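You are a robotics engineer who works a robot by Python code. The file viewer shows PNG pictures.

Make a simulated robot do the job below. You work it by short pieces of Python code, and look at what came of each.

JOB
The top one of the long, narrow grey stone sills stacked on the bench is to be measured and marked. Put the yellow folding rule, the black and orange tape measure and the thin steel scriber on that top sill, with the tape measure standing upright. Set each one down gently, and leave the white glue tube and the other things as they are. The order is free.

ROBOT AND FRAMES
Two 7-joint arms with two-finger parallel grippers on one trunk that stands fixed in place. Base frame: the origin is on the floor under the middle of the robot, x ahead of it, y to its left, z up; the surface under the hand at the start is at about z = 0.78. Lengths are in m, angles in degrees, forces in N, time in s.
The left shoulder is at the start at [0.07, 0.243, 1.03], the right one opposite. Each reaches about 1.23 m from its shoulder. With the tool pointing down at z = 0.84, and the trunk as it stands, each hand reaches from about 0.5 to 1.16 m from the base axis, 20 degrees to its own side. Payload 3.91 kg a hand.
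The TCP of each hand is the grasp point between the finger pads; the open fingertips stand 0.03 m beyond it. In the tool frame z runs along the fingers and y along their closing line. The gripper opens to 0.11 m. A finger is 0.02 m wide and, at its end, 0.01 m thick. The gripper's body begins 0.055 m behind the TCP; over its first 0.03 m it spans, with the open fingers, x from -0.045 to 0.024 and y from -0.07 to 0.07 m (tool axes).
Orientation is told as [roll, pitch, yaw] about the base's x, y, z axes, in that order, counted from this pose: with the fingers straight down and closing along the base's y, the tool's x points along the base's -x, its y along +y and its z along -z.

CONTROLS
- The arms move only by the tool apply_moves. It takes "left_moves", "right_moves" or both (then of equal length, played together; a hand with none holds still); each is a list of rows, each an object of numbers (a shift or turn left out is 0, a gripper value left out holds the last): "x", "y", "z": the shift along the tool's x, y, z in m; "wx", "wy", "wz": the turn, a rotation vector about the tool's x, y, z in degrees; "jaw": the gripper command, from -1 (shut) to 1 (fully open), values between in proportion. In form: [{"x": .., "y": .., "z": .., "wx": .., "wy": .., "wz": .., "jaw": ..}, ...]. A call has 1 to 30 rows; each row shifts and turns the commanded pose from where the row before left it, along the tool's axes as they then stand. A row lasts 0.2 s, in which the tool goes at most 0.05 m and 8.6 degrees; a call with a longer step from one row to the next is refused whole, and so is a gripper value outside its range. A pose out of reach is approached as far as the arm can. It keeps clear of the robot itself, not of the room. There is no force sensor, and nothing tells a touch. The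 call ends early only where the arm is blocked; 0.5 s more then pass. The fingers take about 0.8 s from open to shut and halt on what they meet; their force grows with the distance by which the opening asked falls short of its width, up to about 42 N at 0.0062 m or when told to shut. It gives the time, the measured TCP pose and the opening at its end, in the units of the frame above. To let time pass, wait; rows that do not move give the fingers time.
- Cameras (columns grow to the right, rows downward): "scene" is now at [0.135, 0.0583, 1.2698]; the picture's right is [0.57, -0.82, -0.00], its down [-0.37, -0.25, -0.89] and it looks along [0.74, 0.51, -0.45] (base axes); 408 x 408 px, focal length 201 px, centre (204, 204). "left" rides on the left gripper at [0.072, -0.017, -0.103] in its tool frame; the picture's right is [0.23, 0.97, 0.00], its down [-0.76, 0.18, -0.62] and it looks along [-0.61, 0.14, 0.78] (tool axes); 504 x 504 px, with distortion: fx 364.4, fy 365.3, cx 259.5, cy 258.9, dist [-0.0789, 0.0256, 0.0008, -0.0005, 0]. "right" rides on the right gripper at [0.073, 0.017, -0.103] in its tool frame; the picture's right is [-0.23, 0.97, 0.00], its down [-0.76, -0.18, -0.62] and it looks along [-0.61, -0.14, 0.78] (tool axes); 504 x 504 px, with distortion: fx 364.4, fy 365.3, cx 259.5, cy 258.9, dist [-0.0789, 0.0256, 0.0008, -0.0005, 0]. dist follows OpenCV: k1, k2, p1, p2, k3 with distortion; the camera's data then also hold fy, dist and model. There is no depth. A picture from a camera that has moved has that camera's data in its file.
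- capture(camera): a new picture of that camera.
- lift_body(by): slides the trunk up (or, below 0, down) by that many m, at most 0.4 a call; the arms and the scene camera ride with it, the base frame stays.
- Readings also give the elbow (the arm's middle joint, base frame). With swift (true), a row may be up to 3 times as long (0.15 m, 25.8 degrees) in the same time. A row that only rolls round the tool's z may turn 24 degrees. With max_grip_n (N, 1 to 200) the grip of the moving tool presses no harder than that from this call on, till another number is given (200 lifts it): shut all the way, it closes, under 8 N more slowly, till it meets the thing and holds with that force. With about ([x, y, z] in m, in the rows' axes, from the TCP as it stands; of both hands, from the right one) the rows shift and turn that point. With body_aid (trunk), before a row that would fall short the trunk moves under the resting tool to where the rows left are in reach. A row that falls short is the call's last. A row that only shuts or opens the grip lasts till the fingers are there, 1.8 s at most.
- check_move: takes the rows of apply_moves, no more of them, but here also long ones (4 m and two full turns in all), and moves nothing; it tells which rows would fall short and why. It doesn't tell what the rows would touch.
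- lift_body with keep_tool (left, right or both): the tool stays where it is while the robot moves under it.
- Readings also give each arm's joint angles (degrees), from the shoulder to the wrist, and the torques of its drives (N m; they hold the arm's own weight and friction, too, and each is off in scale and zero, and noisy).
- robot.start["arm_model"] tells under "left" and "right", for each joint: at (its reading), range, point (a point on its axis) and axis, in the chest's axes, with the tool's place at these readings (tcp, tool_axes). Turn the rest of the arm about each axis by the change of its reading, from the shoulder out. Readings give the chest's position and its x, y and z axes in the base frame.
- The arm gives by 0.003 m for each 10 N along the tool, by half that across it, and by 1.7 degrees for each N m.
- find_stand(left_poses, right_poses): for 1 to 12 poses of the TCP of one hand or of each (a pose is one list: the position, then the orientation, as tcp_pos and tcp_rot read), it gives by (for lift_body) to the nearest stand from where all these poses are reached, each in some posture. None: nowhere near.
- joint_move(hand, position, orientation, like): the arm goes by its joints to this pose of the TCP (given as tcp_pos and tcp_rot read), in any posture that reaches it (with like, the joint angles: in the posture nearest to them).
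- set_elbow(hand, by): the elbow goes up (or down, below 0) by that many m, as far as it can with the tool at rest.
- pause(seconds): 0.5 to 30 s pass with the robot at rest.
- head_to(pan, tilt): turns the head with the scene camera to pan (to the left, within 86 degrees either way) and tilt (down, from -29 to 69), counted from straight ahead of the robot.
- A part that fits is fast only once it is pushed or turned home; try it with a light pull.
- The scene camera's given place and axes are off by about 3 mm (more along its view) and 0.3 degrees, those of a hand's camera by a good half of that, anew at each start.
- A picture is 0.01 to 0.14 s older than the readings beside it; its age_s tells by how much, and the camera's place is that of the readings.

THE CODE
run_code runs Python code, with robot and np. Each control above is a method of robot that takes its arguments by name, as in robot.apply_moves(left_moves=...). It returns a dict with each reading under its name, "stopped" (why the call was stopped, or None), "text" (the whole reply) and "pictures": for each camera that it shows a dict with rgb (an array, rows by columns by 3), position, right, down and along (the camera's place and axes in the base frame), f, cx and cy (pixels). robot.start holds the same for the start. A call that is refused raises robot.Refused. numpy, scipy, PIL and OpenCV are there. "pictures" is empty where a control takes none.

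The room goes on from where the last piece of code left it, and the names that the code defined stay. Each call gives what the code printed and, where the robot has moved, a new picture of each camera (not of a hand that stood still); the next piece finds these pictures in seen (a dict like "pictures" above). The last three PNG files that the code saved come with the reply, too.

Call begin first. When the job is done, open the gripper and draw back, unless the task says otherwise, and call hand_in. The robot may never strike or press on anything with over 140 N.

Request:
begin()

```text
The code runs in /workdir/runs/start0.
time: 0.0
left_tcp_pos: [0.5313, 0.7558, 1.1129]
left_tcp_rot: [-0.1, 0.0, 0.0]
left_gripper_width: 0.1099
left_joint angles: [25.6, 106.7, -9.6, 98.8, 107.7, -103.5, 5.7]
left_joint torques: [12.25, 50.5, 21.54, -6.25, 0.3, 0.17, -0.25]
left_elbow: [0.0382, 0.7611, 1.1818]
right_tcp_pos: [0.6298, 0.1191, 1.0551]
right_tcp_rot: [-0.1, 0.0, -0.1]
right_gripper_width: 0.1099
right_joint angles: [93.6, 15.7, -69.5, 105.1, -81.0, 109.5, -88.4]
right_joint torques: [45.82, -0.32, 20.05, -1.42, 0.05, 0.08, -0.3]
right_elbow: [0.5992, -0.3524, 1.0745]
trunk travel left (down, up): [-0.475, 0.465]
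chest position: [0.0074, 0.0048, 1.0287]
chest axes: [[1.0, -0.0004, -0.0074], [0.0004, 1.0, -0.0049], [0.0074, 0.0049, 1.0]]
head pan, tilt: [34.6, 26.1]
at 0 s; pictures: scene, right, left
```

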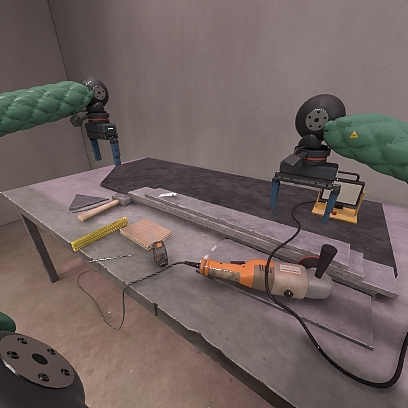

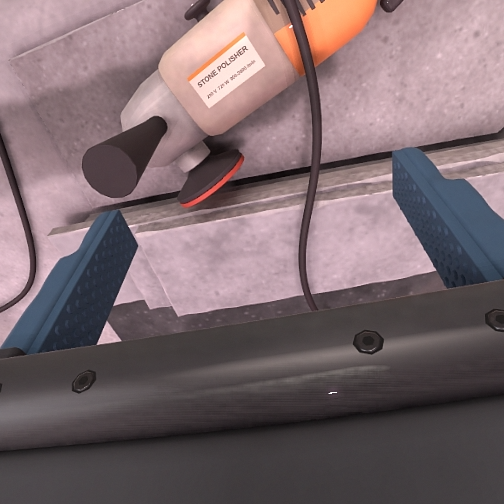

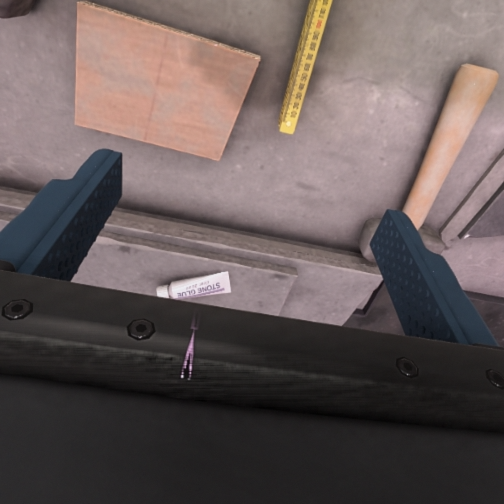

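```python
from PIL import Image
import cv2, json
P=robot.start['pictures']
for k,v in P.items():
    print(k,{a:b for a,b in v.items() if a!='rgb'})
def save(img,name,s=2,box=None):
    if isinstance(img,dict): img=img['rgb']
    im=Image.fromarray(np.asarray(img).astype(np.uint8))
    if box: im=im.crop(box)
    im=im.resize((int(im.width*s),int(im.height*s)),Image.BICUBIC)
    im.save(name)
save(P['scene'],'a.png',3)
save(P['scene'],'b.png',6,(50,170,250,330))
print(robot.start.keys())
print(robot.start['arm_model'])
```

```text
scene {'position': array([0.135 , 0.0583, 1.2698]), 'right': array([ 5.669e-01, -8.238e-01, -1.000e-04]), 'down': array([-0.3686, -0.2535, -0.8944]), 'along': array([ 0.7367,  0.5071, -0.4473]), 'f': 201.2, 'cx': 204.0, 'cy': 204.0, 'age_s': 0.114}
right {'position': array([0.5588, 0.1365, 1.1578]), 'right': array([ 0.2268,  0.9739, -0.0018]), 'down': array([ 0.7616, -0.1762,  0.6236]), 'along': array([ 0.607 , -0.1428, -0.7817]), 'f': 364.4, 'cx': 259.5, 'cy': 258.9, 'fy': 365.3, 'dist': array([-0.0789,  0.0256,  0.0008, -0.0005,  0.    ]), 'model': 'radial', 'age_s': 0.116}
left {'position': array([0.4585, 0.7392, 1.2165]), 'right': array([-0.2276,  0.9738, -0.0012]), 'down': array([0.7623, 0.1789, 0.6219]), 'along': array([ 0.6059,  0.1405, -0.7831]), 'f': 364.4, 'cx': 259.5, 'cy': 258.9, 'fy': 365.3, 'dist': array([-0.0789,  0.0256,  0.0008, -0.0005,  0.    ]), 'model': 'radial', 'age_s': 0.139}
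dict_keys(['stopped', 'text', 'time', 'left_tcp_pos', 'left_tcp_rot', 'left_gripper_width', 'left_joint angles', 'left_joint torques', 'left_elbow', 'right_tcp_pos', 'right_tcp_rot', 'right_gripper_width', 'right_joint angles', 'right_joint torques', 'right_elbow', 'trunk travel left (down, up)', 'chest position', 'chest axes', 'head pan, tilt', 'pictures', 'arm_model'])
{'left': {'at': [25.62, 106.72, -9.62, 98.76, 107.7, -103.5, 5.75], 'range': [[-66.0, 170.0], [-23.0, 147.0], [-147.0, 147.0], [2.0, 144.0], [-164.0, 164.0], [-115.0, 115.0], [-172.0, 172.0]], 'point': [[0.0624, 0.1508, 0.0019], [0.0624, 0.2374, 0.0024], [0.0419, 0.3926, 0.0451], [0.0295, 0.7564, 0.1554], [0.1843, 0.7758, 0.206], [0.5116, 0.742, 0.2894], [0.5124, 0.7425, 0.2344]], 'axis': [[0.0, -1.0, -0.0049], [0.8985, -0.0021, 0.439], [0.1263, -0.9564, -0.2632], [0.2644, 0.2881, -0.9204], [-0.9642, 0.0996, -0.2458], [-0.1002, -0.9949, -0.01], [-0.0136, -0.0086, 0.9999]], 'slides': [False, False, False, False, False, False, False], 'tcp': [0.5142, 0.7437, 0.0995], 'tool_axes': [[-0.9999, 0.0002, -0.0136], [0.0001, 1.0, 0.0086], [0.0136, 0.0086, -0.9999]]}, 'right': {'at': [93.61, 15.69, -69.52, 105.1, -81.0, 109.48, -88.43], 'range': [[-66.0, 170.0], [-23.0, 147.0], [-147.0, 147.0], [2.0, 144.0], [-164.0, 164.0], [-115.0, 115.0], [-172.0, 172.0]], 'point': [[0.0624, -0.1609, 0.0004], [0.0624, -0.2476, 0.0], [0.2182, -0.2915, 0.0108], [0.5902, -0.3606, 0.0497], [0.622, -0.2115, 0.1102], [0.6119, 0.1075, 0.226], [0.6126, 0.1079, 0.171]], 'axis': [[0.0, -1.0, -0.0049], [0.0704, 0.0049, -0.9975], [0.9604, -0.2707, 0.0665], [-0.1603, -0.3414, 0.9262], [-0.03, 0.9395, 0.3411], [-0.9995, -0.0268, -0.0141], [0.0139, 0.0086, -0.9999]], 'slides': [False, False, False, False, False, False, False], 'tcp': [0.6145,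 0.1091, 0.036], 'tool_axes': [[-0.9999, 0.0006, -0.0139], [0.0005, 1.0, 0.0086], [0.0139, 0.0086, -0.9999]]}}
at 0 s; pictures: a.png, b.png
```

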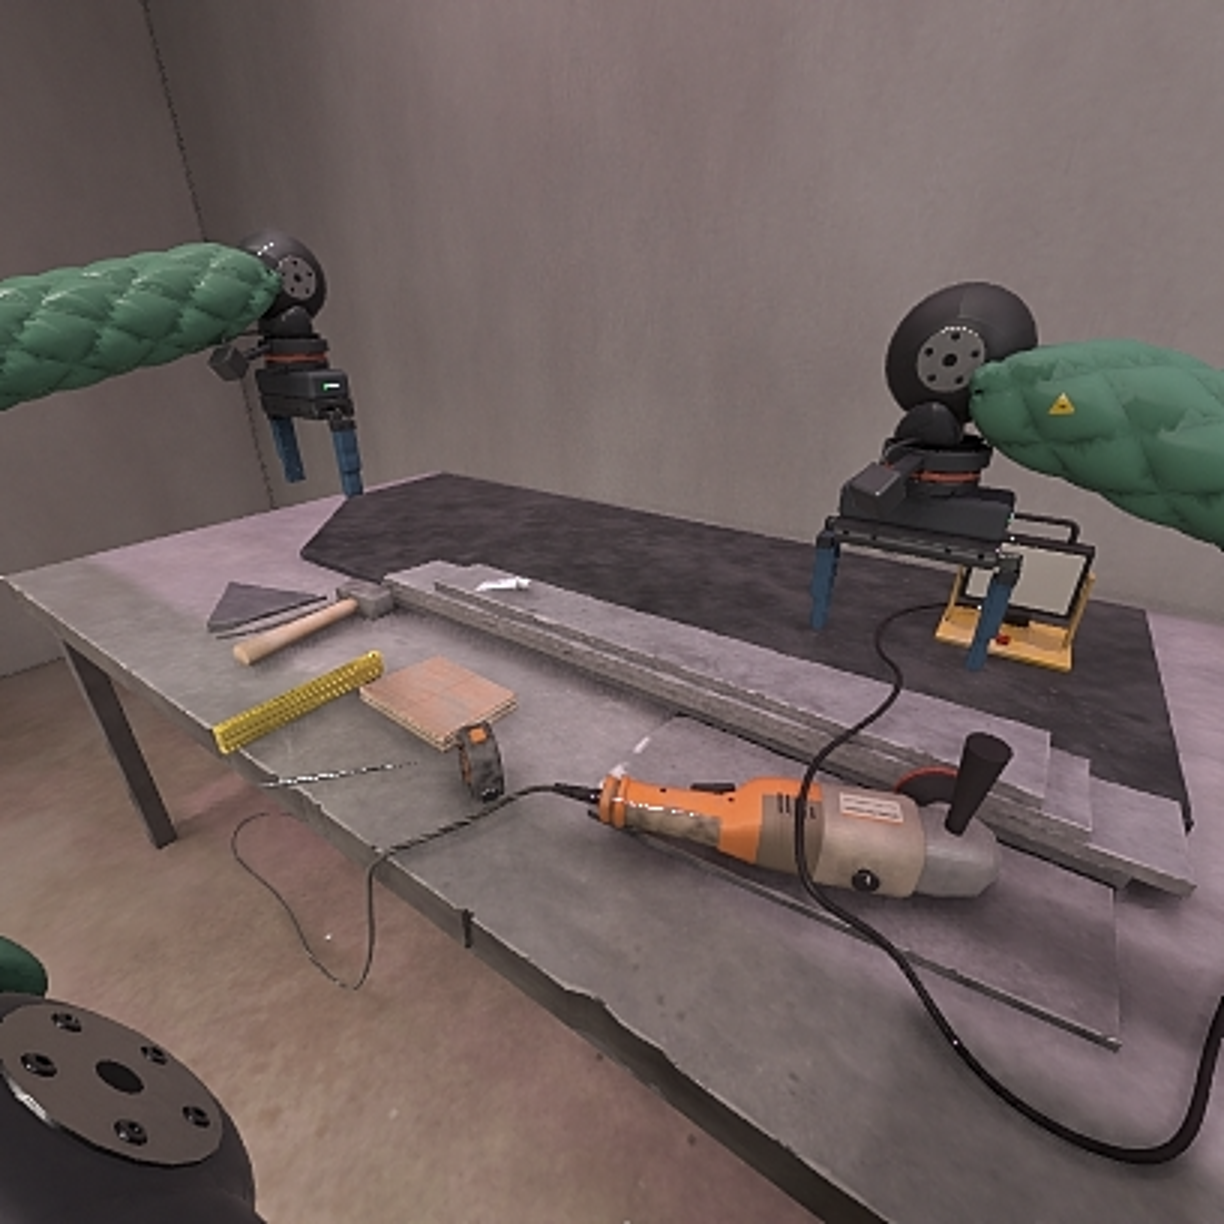

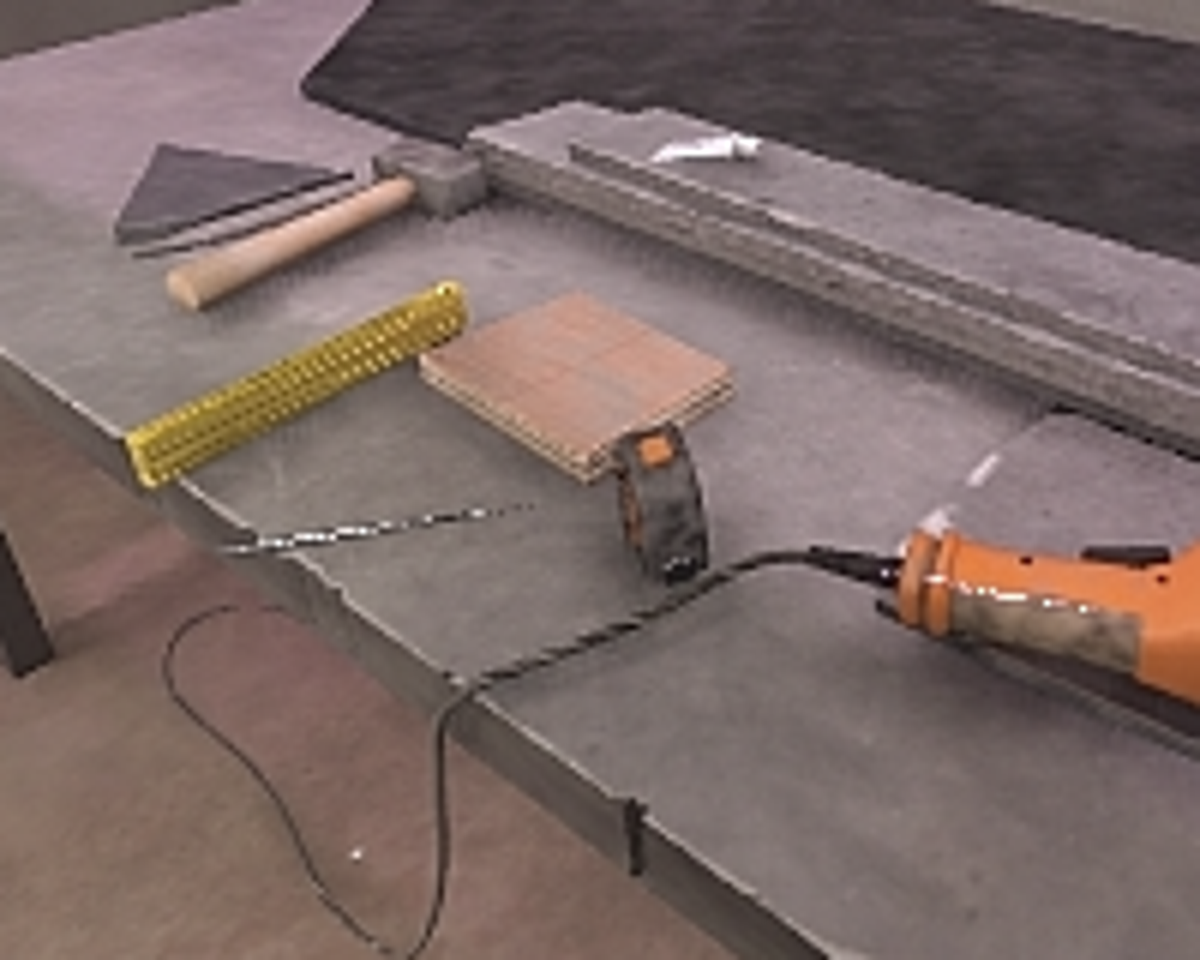

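```python
from scipy.spatial.transform import Rotation as Rot
np.set_printoptions(precision=4,suppress=True)
R0=np.diag([-1.,1,-1])
def RM(rpy): return Rot.from_euler('xyz',rpy,degrees=True).as_matrix()@R0
def RPY(R): return Rot.from_matrix(R@R0.T).as_euler('xyz',degrees=True)
def ray(c,u,v):
    if 'dist' in c and c.get('dist') is not None:
        K=np.array([[c['f'],0,c['cx']],[0,c['fy'],c['cy']],[0,0,1]])
        x,y=cv2.undistortPointsIter(np.array([[[u,v]]],float),K,np.array(c['dist'],float),None,None,(3,50,1e-9))[0,0]
    else:
        x,y=(u-c['cx'])/c['f'],(v-c['cy'])/c['f']
    d=np.array(c['along'])+x*np.array(c['right'])+y*np.array(c['down'])
    return np.array(c['position']),d/np.linalg.norm(d)
def onz(c,u,v,z):
    o,d=ray(c,u,v); return o+d*(z-o[2])/d[2]
def proj(c,p):
    q=np.array(p)-np.array(c['position'])
    x,y,z=q@np.array(c['right']),q@np.array(c['down']),q@np.array(c['along'])
    x/=z;y/=z
    if 'dist' in c:
        k1,k2,p1,p2,k3=c['dist']; r2=x*x+y*y; f=1+k1*r2+k2*r2*r2
        x,y=x*f+2*p1*x*y+p2*(r2+2*x*x), y*f+p1*(r2+2*y*y)+2*p2*x*y
        return np.array([c['cx']+c['f']*x,c['cy']+c['fy']*y])
    return np.array([c['cx']+c['f']*x,c['cy']+c['f']*y])
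def tri(*obs):
    A=np.zeros((3,3));b=np.zeros(3)
    rs=[ray(*o) for o in obs]
    for o,d in rs:
        M=np.eye(3)-np.outer(d,d);A+=M;b+=M@o
    p=np.linalg.solve(A,b)
    return p,[round(float(np.linalg.norm(np.cross(p-o,d))),4) for o,d in rs]
S=P['scene'];L=P['left'];Rr=P['right']
for n,(u,v,z) in dict(rule_near=(225/3,752/3,.78),rule_far=(380/3,675/3,.78),scr1=(255/3,786/3,.783),scr2=(418/3,764/3,.783),tape=(488/3,800/3,.78),edge1=(466/3,912/3,.78),edge2=(5/3,578/3,.78),glue=(505/3,585/3,.85),top_r1=(1048/3,731/3,.85),top_r2=(1043/3,800/3,.85),top_l=(435/3,583/3,.85)).items():
    print(n,onz(S,u,v,z))
print('glue',tri((S,528/3,583/3),(L,158,292)))
print('wood',tri((S,438/3,657/3),(L,260,57)),tri((S,438/3,657/3),(L,219,159)),tri((S,517/3,693/3),(L,76,124)),tri((S,360/3,688/3),(L,260,57)))
print('rule far',tri((S,378/3,653/3),(L,287,131)))
print('sill corner',tri((S,435/3,583/3),(L,298,276)))
print('sill corner',tri((S,1048/3,731/3),(Rr,177,315)))
```

```text
rule_near [0.3503 0.7889 0.78  ]
rule_far [0.5702 0.7806 0.78  ]
scr1 [0.3388 0.6944 0.783 ]
scr2 [0.4692 0.5708 0.783 ]
tape [0.4761 0.4614 0.78  ]
edge1 [0.3637 0.3771 0.78  ]
edge2 [0.3663 1.7244 0.78  ]
glue [0.8078 0.7432 0.85  ]
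top_r1 [ 0.8576 -0.0345  0.85  ]
top_r2 [ 0.7287 -0.0343  0.85  ]
top_l [0.7457 0.8483 0.85  ]
glue (array([0.8056, 0.6851, 0.8716]), [0.0029, 0.0029])
wood (array([0.5668, 0.7236, 0.8141]), [0.0552, 0.0552]) (array([0.6437, 0.732 , 0.7929]), [0.0018, 0.0018]) (array([0.6361, 0.5618, 0.7962]), [0.0014, 0.0014]) (array([0.5221, 0.7549, 0.7935]), [0.0012, 0.0012])
rule far (array([0.5886, 0.8022, 0.8028]), [0.0013, 0.0013])
sill corner (array([0.7613, 0.8646, 0.8424]), [0.0029, 0.0029])
sill corner (array([ 0.8566, -0.0358,  0.8525]), [0.0022, 0.0022])
at 0 s; pictures: none, as the robot has not moved
```

```python
last=dict(robot.start)
def upd(r):
    global last
    for k,v in r.items():
        if k!='pictures': last[k]=v
    return r
def pose(h): return np.array(last[h+'_tcp_pos'],float),RM(last[h+'_tcp_rot'])
def mkrows(p0,Ra,p1,Rb,step=0.03,astep=6,jaw=None,nmin=1):
    rv=Rot.from_matrix(Ra.T@Rb).as_rotvec()
    n=int(max(nmin,np.ceil(np.linalg.norm(p1-p0)/step),np.ceil(np.degrees(np.linalg.norm(rv))/astep)))
    rows=[];R=Ra.copy();dR=Rot.from_rotvec(rv/n).as_matrix();w=np.degrees(rv/n)
    for i in range(n):
        d=R.T@((p1-p0)/n)
        r=dict(x=float(d[0]),y=float(d[1]),z=float(d[2]),wx=float(w[0]),wy=float(w[1]),wz=float(w[2]))
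        if jaw is not None:r['jaw']=float(jaw)
        rows.append(r);R=R@dR
    return rows
def status(h,r=None):
    print(h,'t',last['time'],'pos',last[h+'_tcp_pos'],'rot',last[h+'_tcp_rot'],'w',last[h+'_gripper_width'],'stopped',last['stopped'],'q',last[h+'_joint angles'],'elbow',last[h+'_elbow'])
def go(h,p=None,rpy=None,step=0.03,astep=6,jaw=None,check=False,quiet=False,**kw):
    p0,Ra=pose(h)
    p1=p0 if p is None else np.array(p,float)
    Rb=Ra if rpy is None else (RM(rpy) if np.ndim(rpy)==1 else np.array(rpy))
    rows=mkrows(p0,Ra,p1,Rb,step,astep,jaw)
    if check:
        rows=mkrows(p0,Ra,p1,Rb,max(step,0.03),astep,jaw)
        print(robot.check_move(**{h+'_moves':rows})['text']);return
    for i in range(0,len(rows),30):
        r=upd(robot.apply_moves(**{h+'_moves':rows[i:i+30]},**kw))
        if r['stopped']: print(r['text']);break
    if not quiet: status(h)
    return r
def jaw(h,w,n=1,**kw):
    r=upd(robot.apply_moves(**{h+'_moves':[dict(jaw=float(np.clip(w/0.055-1,-1,1)))]*n},**kw));status(h);return r
def cap(c):
    r=robot.capture(camera=c);return r['pictures'][c]
go('left',[0.38,0.70,1.08],[0,0,0],check=True)
r=go('left',[0.38,0.70,1.08],[0,0,0])
print(r['text'])
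L1=cap('left');save(L1,'a.png',2)
```

```text
every row is in reach
left t 2.4 pos [0.3775, 0.6992, 1.081] rot [-0.1, 0.0, 0.0] w 0.1099 stopped None q [49.5, 124.3, -39.0, 118.6, 116.2, -92.5, 4.8] elbow [-0.1301, 0.7019, 1.2367]
time: 2.4
left_tcp_pos: [0.3775, 0.6992, 1.081]
left_tcp_rot: [-0.1, 0.0, 0.0]
left_gripper_width: 0.1099
left_joint angles: [49.5, 124.3, -39.0, 118.6, 116.2, -92.5, 4.8]
left_joint torques: [-0.95, 31.14, 20.85, -9.45, 0.21, 0.2, -0.41]
left_elbow: [-0.1301, 0.7019, 1.2367]
right_tcp_pos: [0.6298, 0.1191, 1.055]
right_tcp_rot: [-0.1, 0.0, -0.1]
right_gripper_width: 0.1099
right_joint angles: [93.6, 15.6, -69.6, 104.9, -81.0, 109.5, -88.6]
right_joint torques: [45.34, 0.02, 18.96, -1.55, 0.09, 0.09, -0.33]
right_elbow: [0.5992, -0.3524, 1.0745]
left joints allow a turn about the tool's z of: [180.0, -180.0]
trunk travel left (down, up): [-0.475, 0.465]
chest position: [0.0069, 0.004, 1.0295]
chest axes: [[1.0, 0.0001, -0.006], [-0.0002, 1.0, -0.0044], [0.006, 0.0044, 1.0]]
head pan, tilt: [34.6, 26.1]
at 2 s; pictures: scene, left, a.png
```

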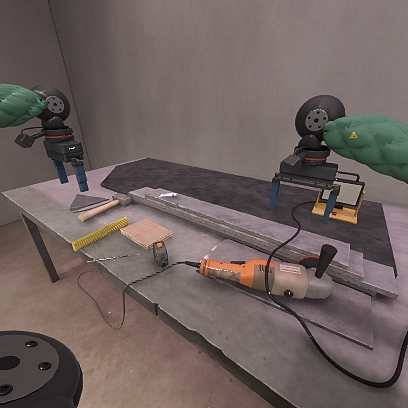

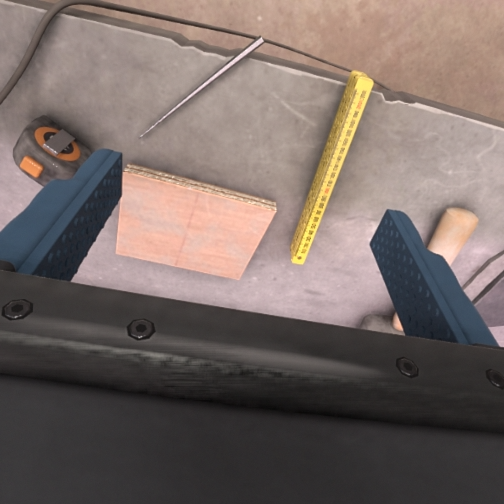

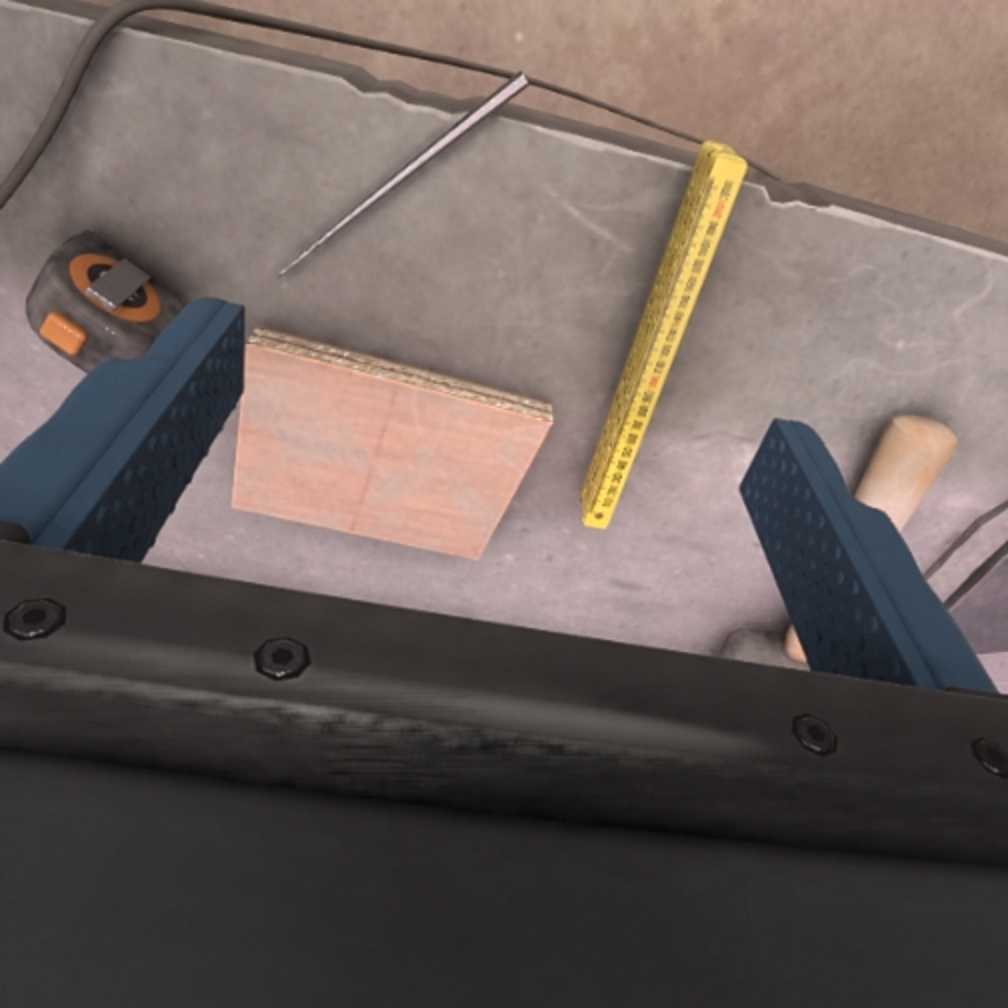

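```python
r=go('left',[0.38,0.52,1.03],[0,0,0])
L2=cap('left');save(L2,'a.png',2)
```

```text
left t 4.9 pos [0.3799, 0.5183, 1.03] rot [0.2, 0.2, 0.1] w 0.1099 stopped None q [43.8, 119.8, -28.8, 137.2, 117.6, -86.8, 28.4] elbow [-0.0816, 0.7198, 1.2343]
at 5 s; pictures: scene, left, a.png
```

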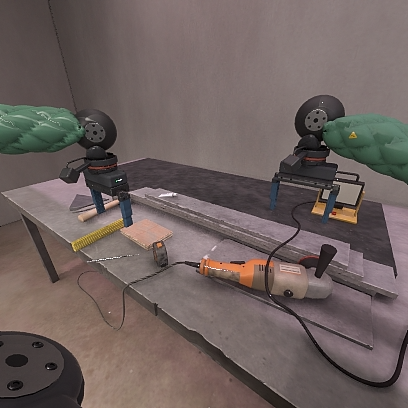

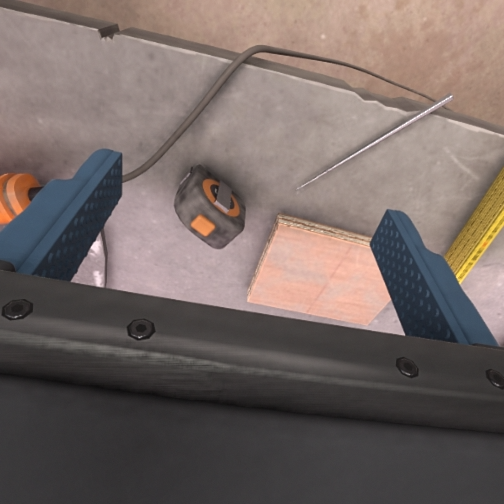

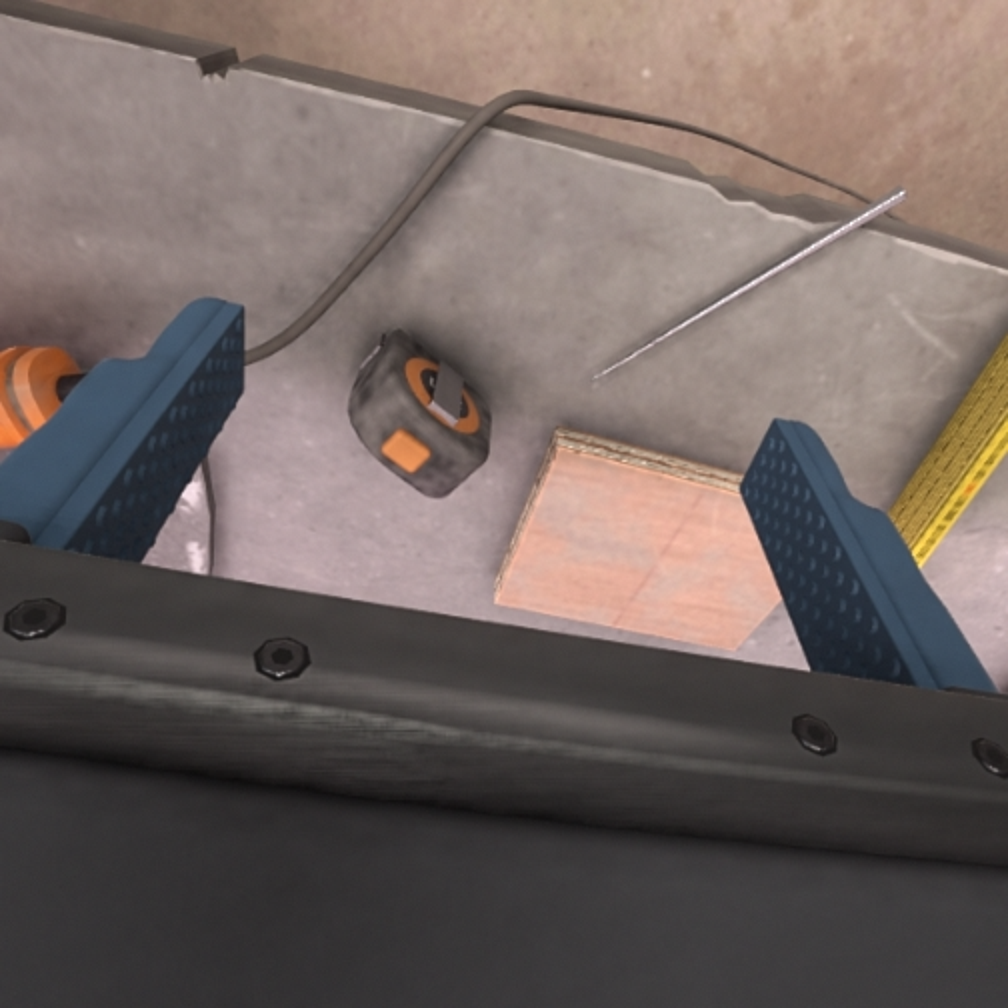

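```python
print('scr tip',tri((L1,279/2,275/2),(L2,592/2,380/2)))
print('scr end',tri((L1,524/2,77/2),(L2,903/2,191/2)))
print('button',tri((L1,62/2,333/2),(L2,406/2,451/2),(S,478/3,735/3)))
print('wood1',tri((L1,233/2,506/2),(L2,495/2,602/2),(L,76,124)))
print('wood2',tri((L1,479/2,559/2),(L2,737/2,650/2),(L,219,159)))
print('wood3',tri((L1,553/2,420/2),(L,260,57)))
print('wood4',tri((L1,250/2,343/2),(L2,556/2,446/2),(L,78,2)))
print('rule far',tri((L1,595/2,526/2),(L,287,133)))
r=go('left',[0.60,0.52,1.08],[0,0,0])
L3=cap('left');save(L3,'a.png',2)
r=go('left',[0.66,0.68,1.08],[0,0,0])
L4=cap('left');save(L4,'b.png',2)
```

```text
scr tip (array([0.4769, 0.5819, 0.7824]), [0.0008, 0.0008])
scr end (array([0.3489, 0.694 , 0.7851]), [0.0002, 0.0002])
button (array([0.5009, 0.4912, 0.8453]), [0.0024, 0.002, 0.0035])
wood1 (array([0.6356, 0.5621, 0.7998]), [0.0009, 0.0005, 0.0006])
wood2 (array([0.6401, 0.7315, 0.8041]), [0.0005, 0.0006, 0.0004])
wood3 (array([0.5224, 0.7537, 0.8004]), [0.0004, 0.0004])
wood4 (array([0.513 , 0.5707, 0.7984]), [0.0005, 0.0003, 0.0003])
rule far (array([0.5913, 0.8011, 0.8063]), [0.0007, 0.0007])
left t 7.0 pos [0.6005, 0.5197, 1.081] rot [-0.1, -0.1, 0.1] w 0.1099 stopped None q [-5.6, 118.0, 15.2, 112.9, 118.6, -86.2, 27.3] elbow [0.132, 0.7138, 1.2886]
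left t 8.8 pos [0.6613, 0.6808, 1.08] rot [-0.1, -0.1, 0.2] w 0.1099 stopped None q [-11.1, 115.9, 14.1, 93.8, 115.2, -89.4, 9.6] elbow [0.1508, 0.7275, 1.2623]
at 9 s; pictures: scene, left, a.png, b.png
```

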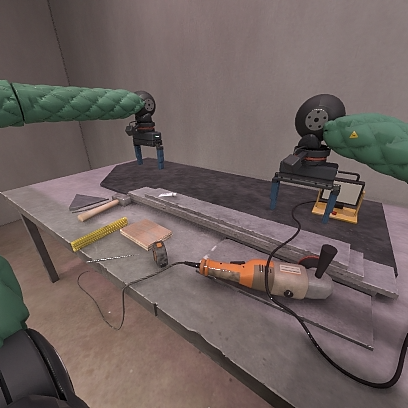

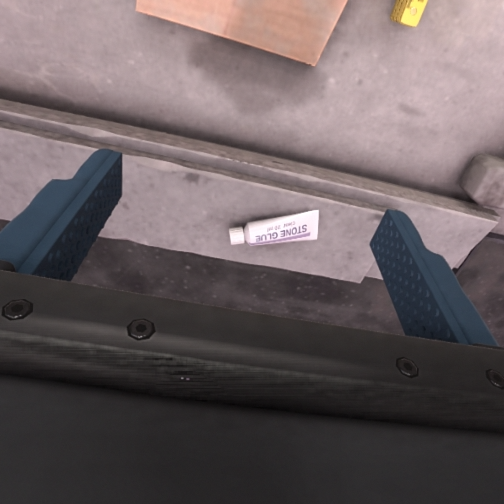

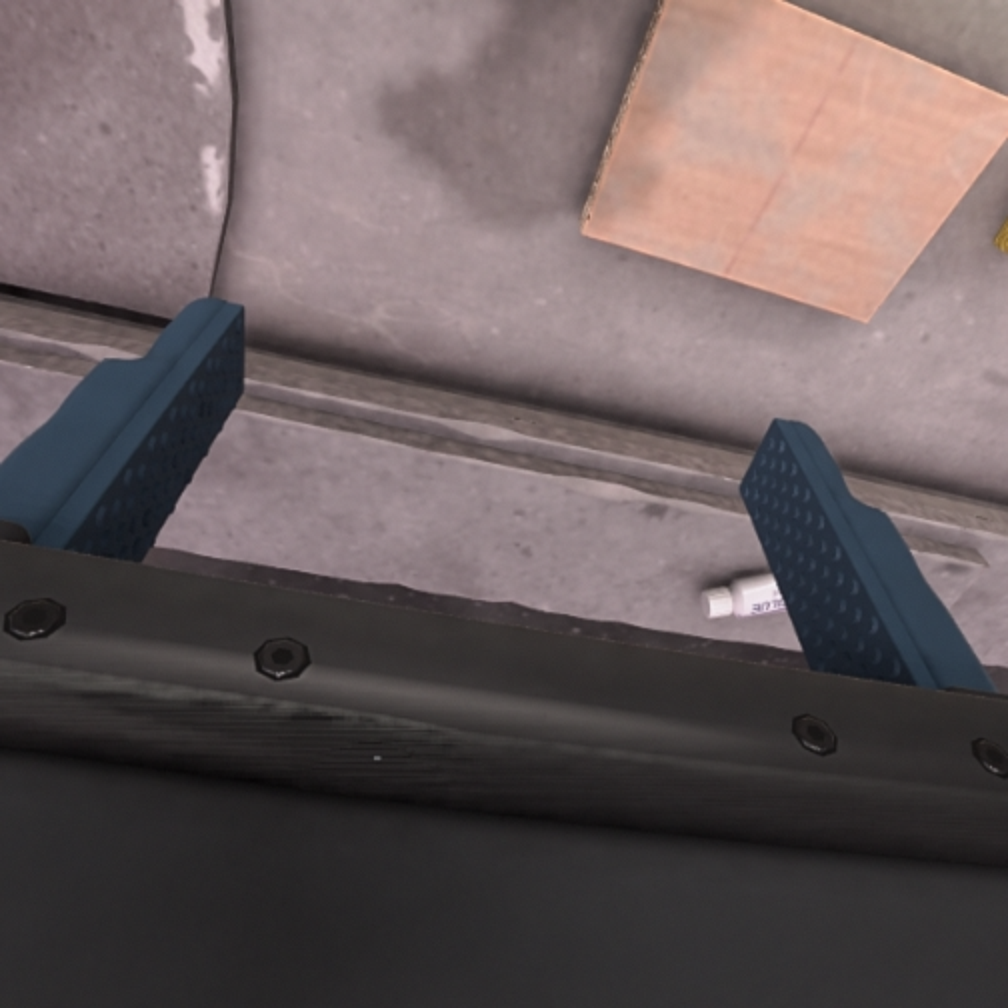

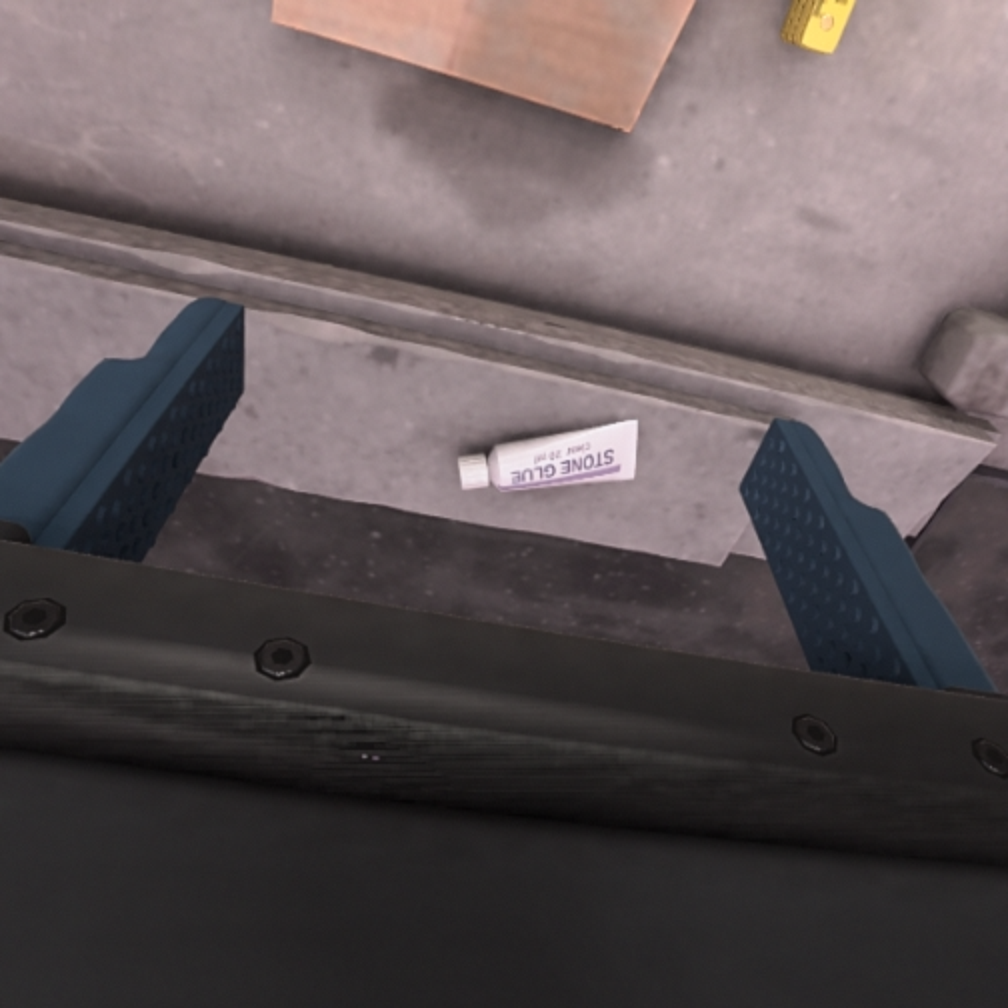

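```python
print('spot',tri((L3,655/2,511/2),(L4,383/2,355/2)))
print('cap',tri((L3,704/2,603/2),(L4,460/2,473/2),(L,158,292)))
print('corner near-left',tri((L3,987/2,566/2),(L,298,276)))
r=go('left',[0.70,0.50,1.04],[0,0,0])
L5=cap('left');save(L5,'a.png',2)
r=go('left',[0.68,0.38,1.06],[0,0,0])
L6=cap('left');save(L6,'b.png',2)
```

```text
spot (array([0.7574, 0.6343, 0.8603]), [0.0003, 0.0003])
cap (array([0.8102, 0.6833, 0.8708]), [0.0004, 0.0009, 0.0006])
corner near-left (array([0.7571, 0.8611, 0.8506]), [0.0008, 0.0008])
left t 10.8 pos [0.6984, 0.4992, 1.039] rot [0.1, 0.1, -0.3] w 0.1099 stopped None q [-22.5, 125.8, 22.1, 104.1, 120.7, -78.1, 24.7] elbow [0.2263, 0.6719, 1.3208]
left t 12.3 pos [0.6762, 0.378, 1.0607] rot [0.2, 0.0, -0.2] w 0.1099 stopped None q [-22.7, 133.0, 26.8, 110.8, 125.9, -74.6, 34.4] elbow [0.2458, 0.6297, 1.3677]
at 12 s; pictures: scene, left, a.png, b.png
```

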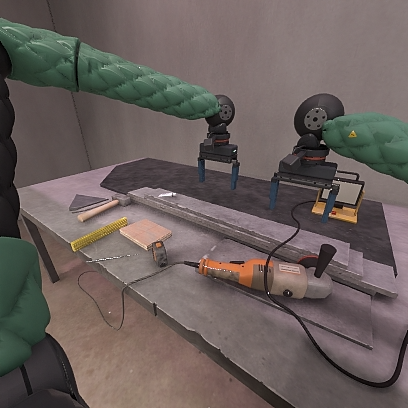

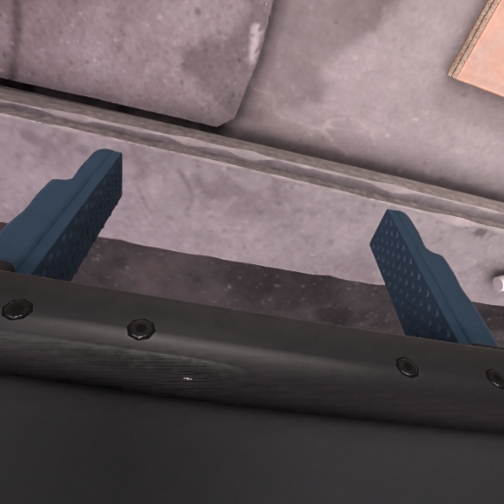

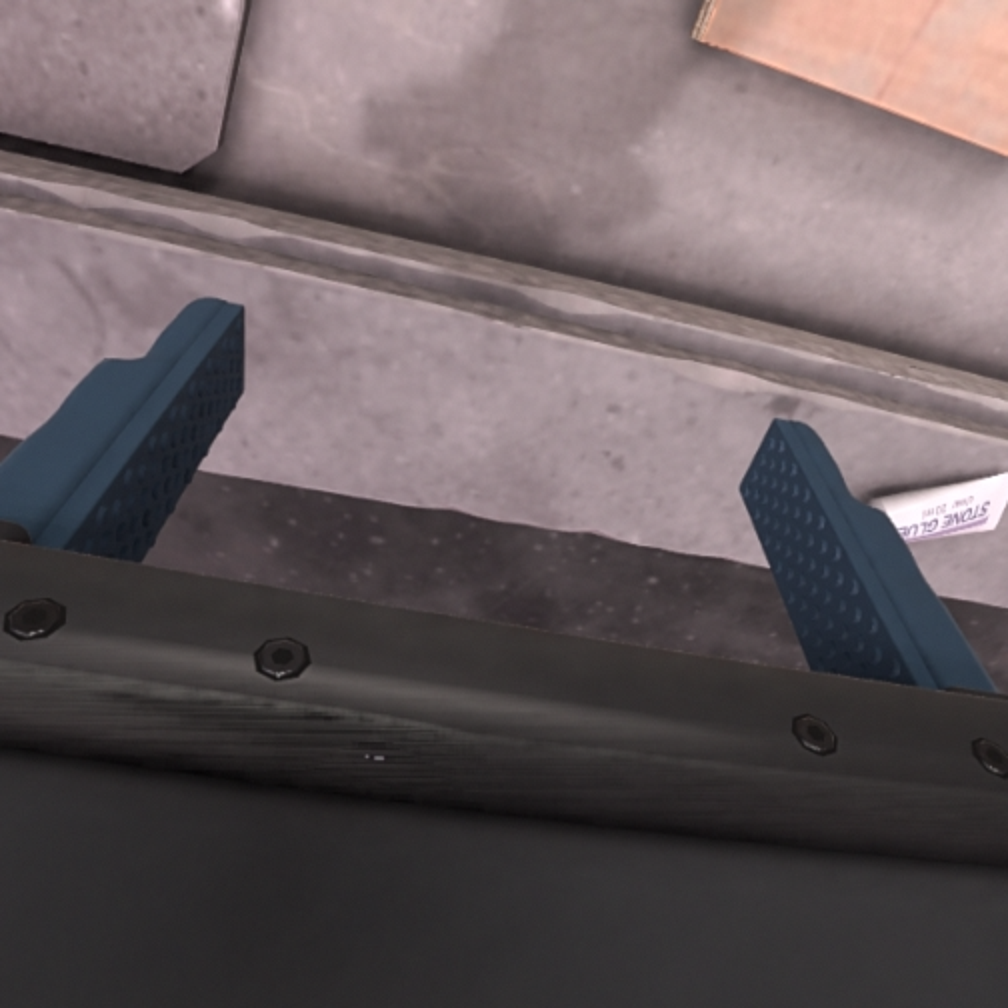

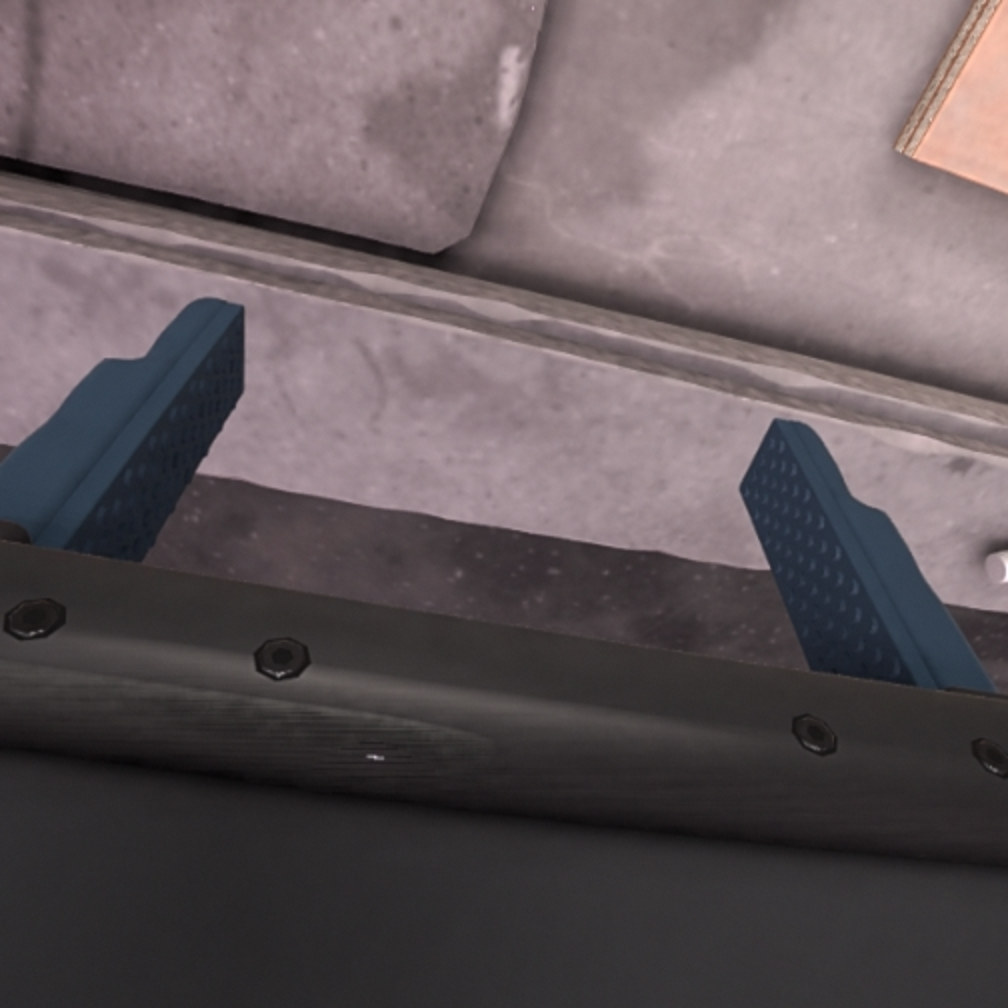

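```python
def projN(c,Pts):
    q=Pts-np.array(c['position'])
    x,y,z=q@np.array(c['right']),q@np.array(c['down']),q@np.array(c['along'])
    x=x/z;y=y/z
    if 'dist' in c:
        k1,k2,p1,p2,k3=c['dist']; r2=x*x+y*y; f=1+k1*r2+k2*r2*r2
        x,y=x*f+2*p1*x*y+p2*(r2+2*x*x), y*f+p1*(r2+2*y*y)+2*p2*x*y
        return c['cx']+c['f']*x,c['cy']+c['fy']*y
    return c['cx']+c['f']*x,c['cy']+c['f']*y
def ortho(c,xr,yr,z,res=0.0005):
    xs=np.arange(xr[1],xr[0],-res);ys=np.arange(yr[1],yr[0],-res)
    X,Y=np.meshgrid(xs,ys,indexing='ij')
    u,v=projN(c,np.stack([X,Y,np.full_like(X,z)],-1))
    return cv2.remap(np.asarray(c['rgb']).astype(np.uint8),u.astype(np.float32),v.astype(np.float32),cv2.INTER_CUBIC)
def gridimg(im,xr,yr,res,st=0.02):
    im=im.copy()
    for x in np.arange(np.ceil(xr[0]/st)*st,xr[1],st):
        r=int(round((xr[1]-x)/res));cv2.line(im,(0,r),(im.shape[1],r),(0,255,255),1) if False else None
        cv2.putText(im,'%.2f'%x,(0,r+4),0,0.4,(0,255,255),1)
        for y in np.arange(np.ceil(yr[0]/st)*st,yr[1],st):
            c=int(round((yr[1]-y)/res));cv2.drawMarker(im,(c,r),(0,255,255),cv2.MARKER_CROSS,5,1)
    for y in np.arange(np.ceil(yr[0]/st)*st,yr[1],st):
        c=int(round((yr[1]-y)/res));cv2.putText(im,'%.2f'%y,(c-15,12),0,0.4,(0,255,255),1)
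    return im
def hp(im):
    g=im.astype(np.float32).mean(-1);return cv2.GaussianBlur(g,(0,0),1.5)-cv2.GaussianBlur(g,(0,0),10)
def sweep(a,b,xr,yr,zs):
    out=[]
    for z in zs:
        A,B=hp(ortho(a,xr,yr,z)),hp(ortho(b,xr,yr,z))
        out.append(float((A*B).sum()/np.sqrt((A*A).sum()*(B*B).sum())))
    i=int(np.argmax(out));return round(zs[i],4),round(out[i],2)
zs=np.arange(0.83,0.89,0.0005)
print(sweep(L5,L6,(0.76,0.84),(0.44,0.52),zs),sweep(L3,L6,(0.76,0.84),(0.42,0.52),zs),sweep(L3,L5,(0.76,0.84),(0.44,0.6),zs),sweep(L3,L4,(0.76,0.84),(0.6,0.66),zs),sweep(L5,L4,(0.76,0.84),(0.58,0.62),zs))
zs=np.arange(0.76,0.81,0.0005)
print('bench',sweep(L1,L2,(0.38,0.44),(0.5,0.6),zs),sweep(L1,L2,(0.39,0.45),(0.68,0.76),zs),sweep(L3,L6,(0.64,0.72),(0.42,0.52),zs),sweep(L3,L5,(0.66,0.72),(0.42,0.52),zs))
xr=(0.68,0.92);yr=(0.2,0.75)
ims=[gridimg(ortho(c,xr,yr,0.86),xr,yr,0.0005) for c in (L5,L6)]
save(np.vstack(ims),'a.png',1)
xr=(0.3,0.66);yr=(0.38,0.88)
save(gridimg(ortho(L1,xr,yr,0.783),xr,yr,0.0005),'b.png',1)
```

```text
(np.float64(0.8595), 0.92) (np.float64(0.86), 0.88) (np.float64(0.86), 0.93) (np.float64(0.8585), 0.91) (np.float64(0.8745), 0.85)
bench (np.float64(0.7815), 0.89) (np.float64(0.78), 0.96) (np.float64(0.781), 0.78) (np.float64(0.779), 0.72)
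at 12 s; pictures: a.png, b.png
```

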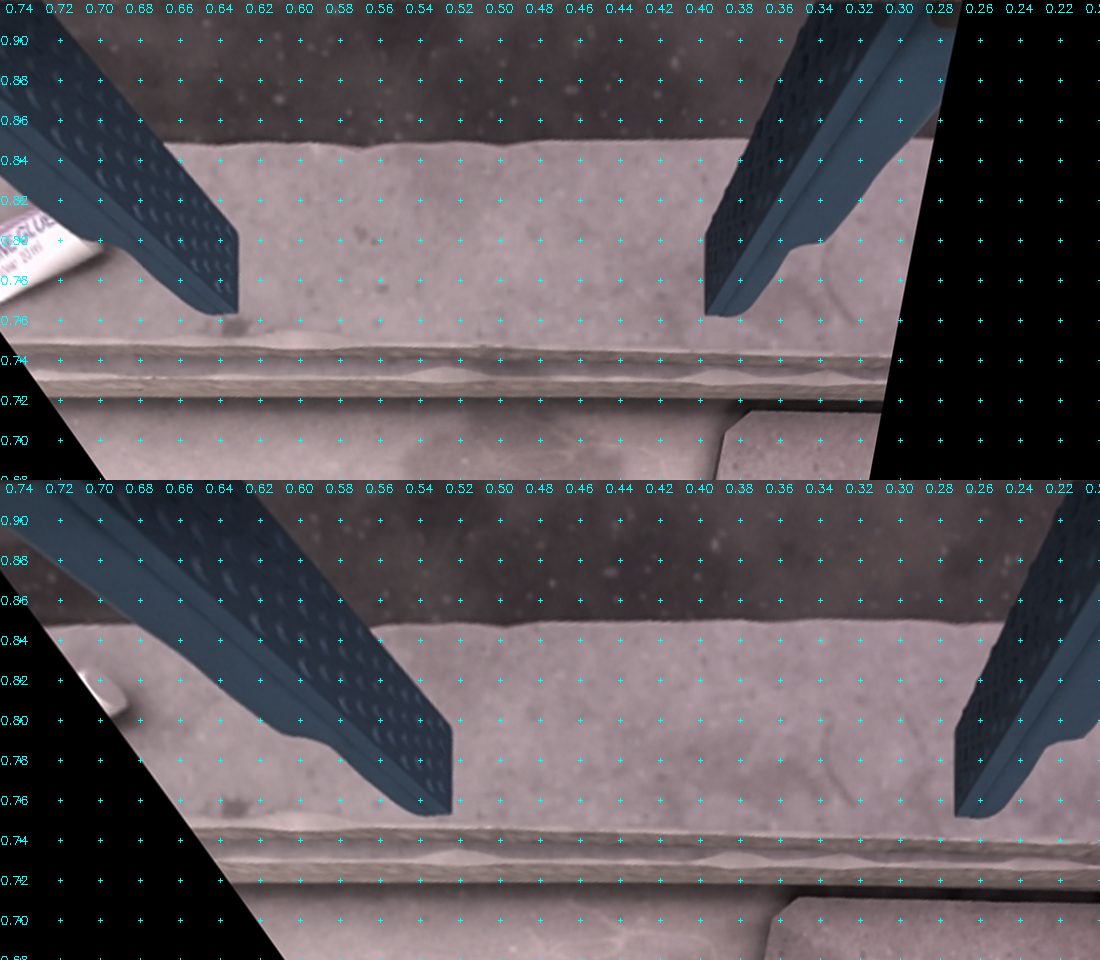

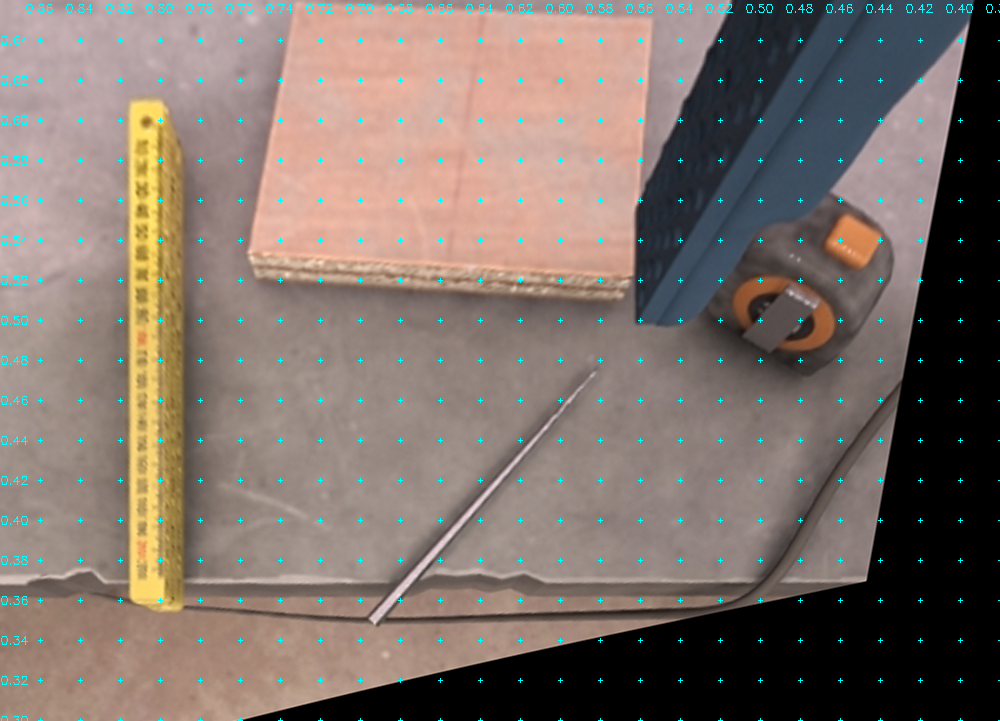

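```python
r=go('left',[0.55,0.60,1.05],[0,0,-10])
go('left',[0.39,0.655,0.93],[0,0,-41.2],check=True)
r=go('left',[0.42,0.65,1.0],[0,0,-41.2])
r=go('left',[0.385,0.662,0.91],[0,0,-41.2])
L7=cap('left');save(L7,'a.png',2)
xr=(0.32,0.52);yr=(0.54,0.74)
save(gridimg(ortho(L7,xr,yr,0.783,0.0002),xr,yr,0.0002),'b.png',1)
```

```text
left t 15.1 pos [0.5521, 0.6018, 1.0482] rot [-0.1, 0.1, -9.9] w 0.1099 stopped None q [11.9, 105.6, 1.5, 114.1, 109.4, -95.8, 13.8] elbow [0.0779, 0.7654, 1.1782]
every row is in reach
left t 17.5 pos [0.4187, 0.6481, 0.9987] rot [0.1, -0.2, -41.0] w 0.1099 stopped None q [44.2, 119.8, -40.1, 124.5, 111.4, -84.2, -27.7] elbow [-0.0816, 0.726, 1.2276]
left t 19.3 pos [0.3876, 0.6649, 0.9097] rot [-0.1, -0.2, -41.5] w 0.1099 stopped None q [45.3, 122.1, -53.1, 127.8, 105.8, -73.9, -30.5] elbow [-0.1009, 0.7174, 1.2323]
at 19 s; pictures: scene, left, a.png, b.png
```

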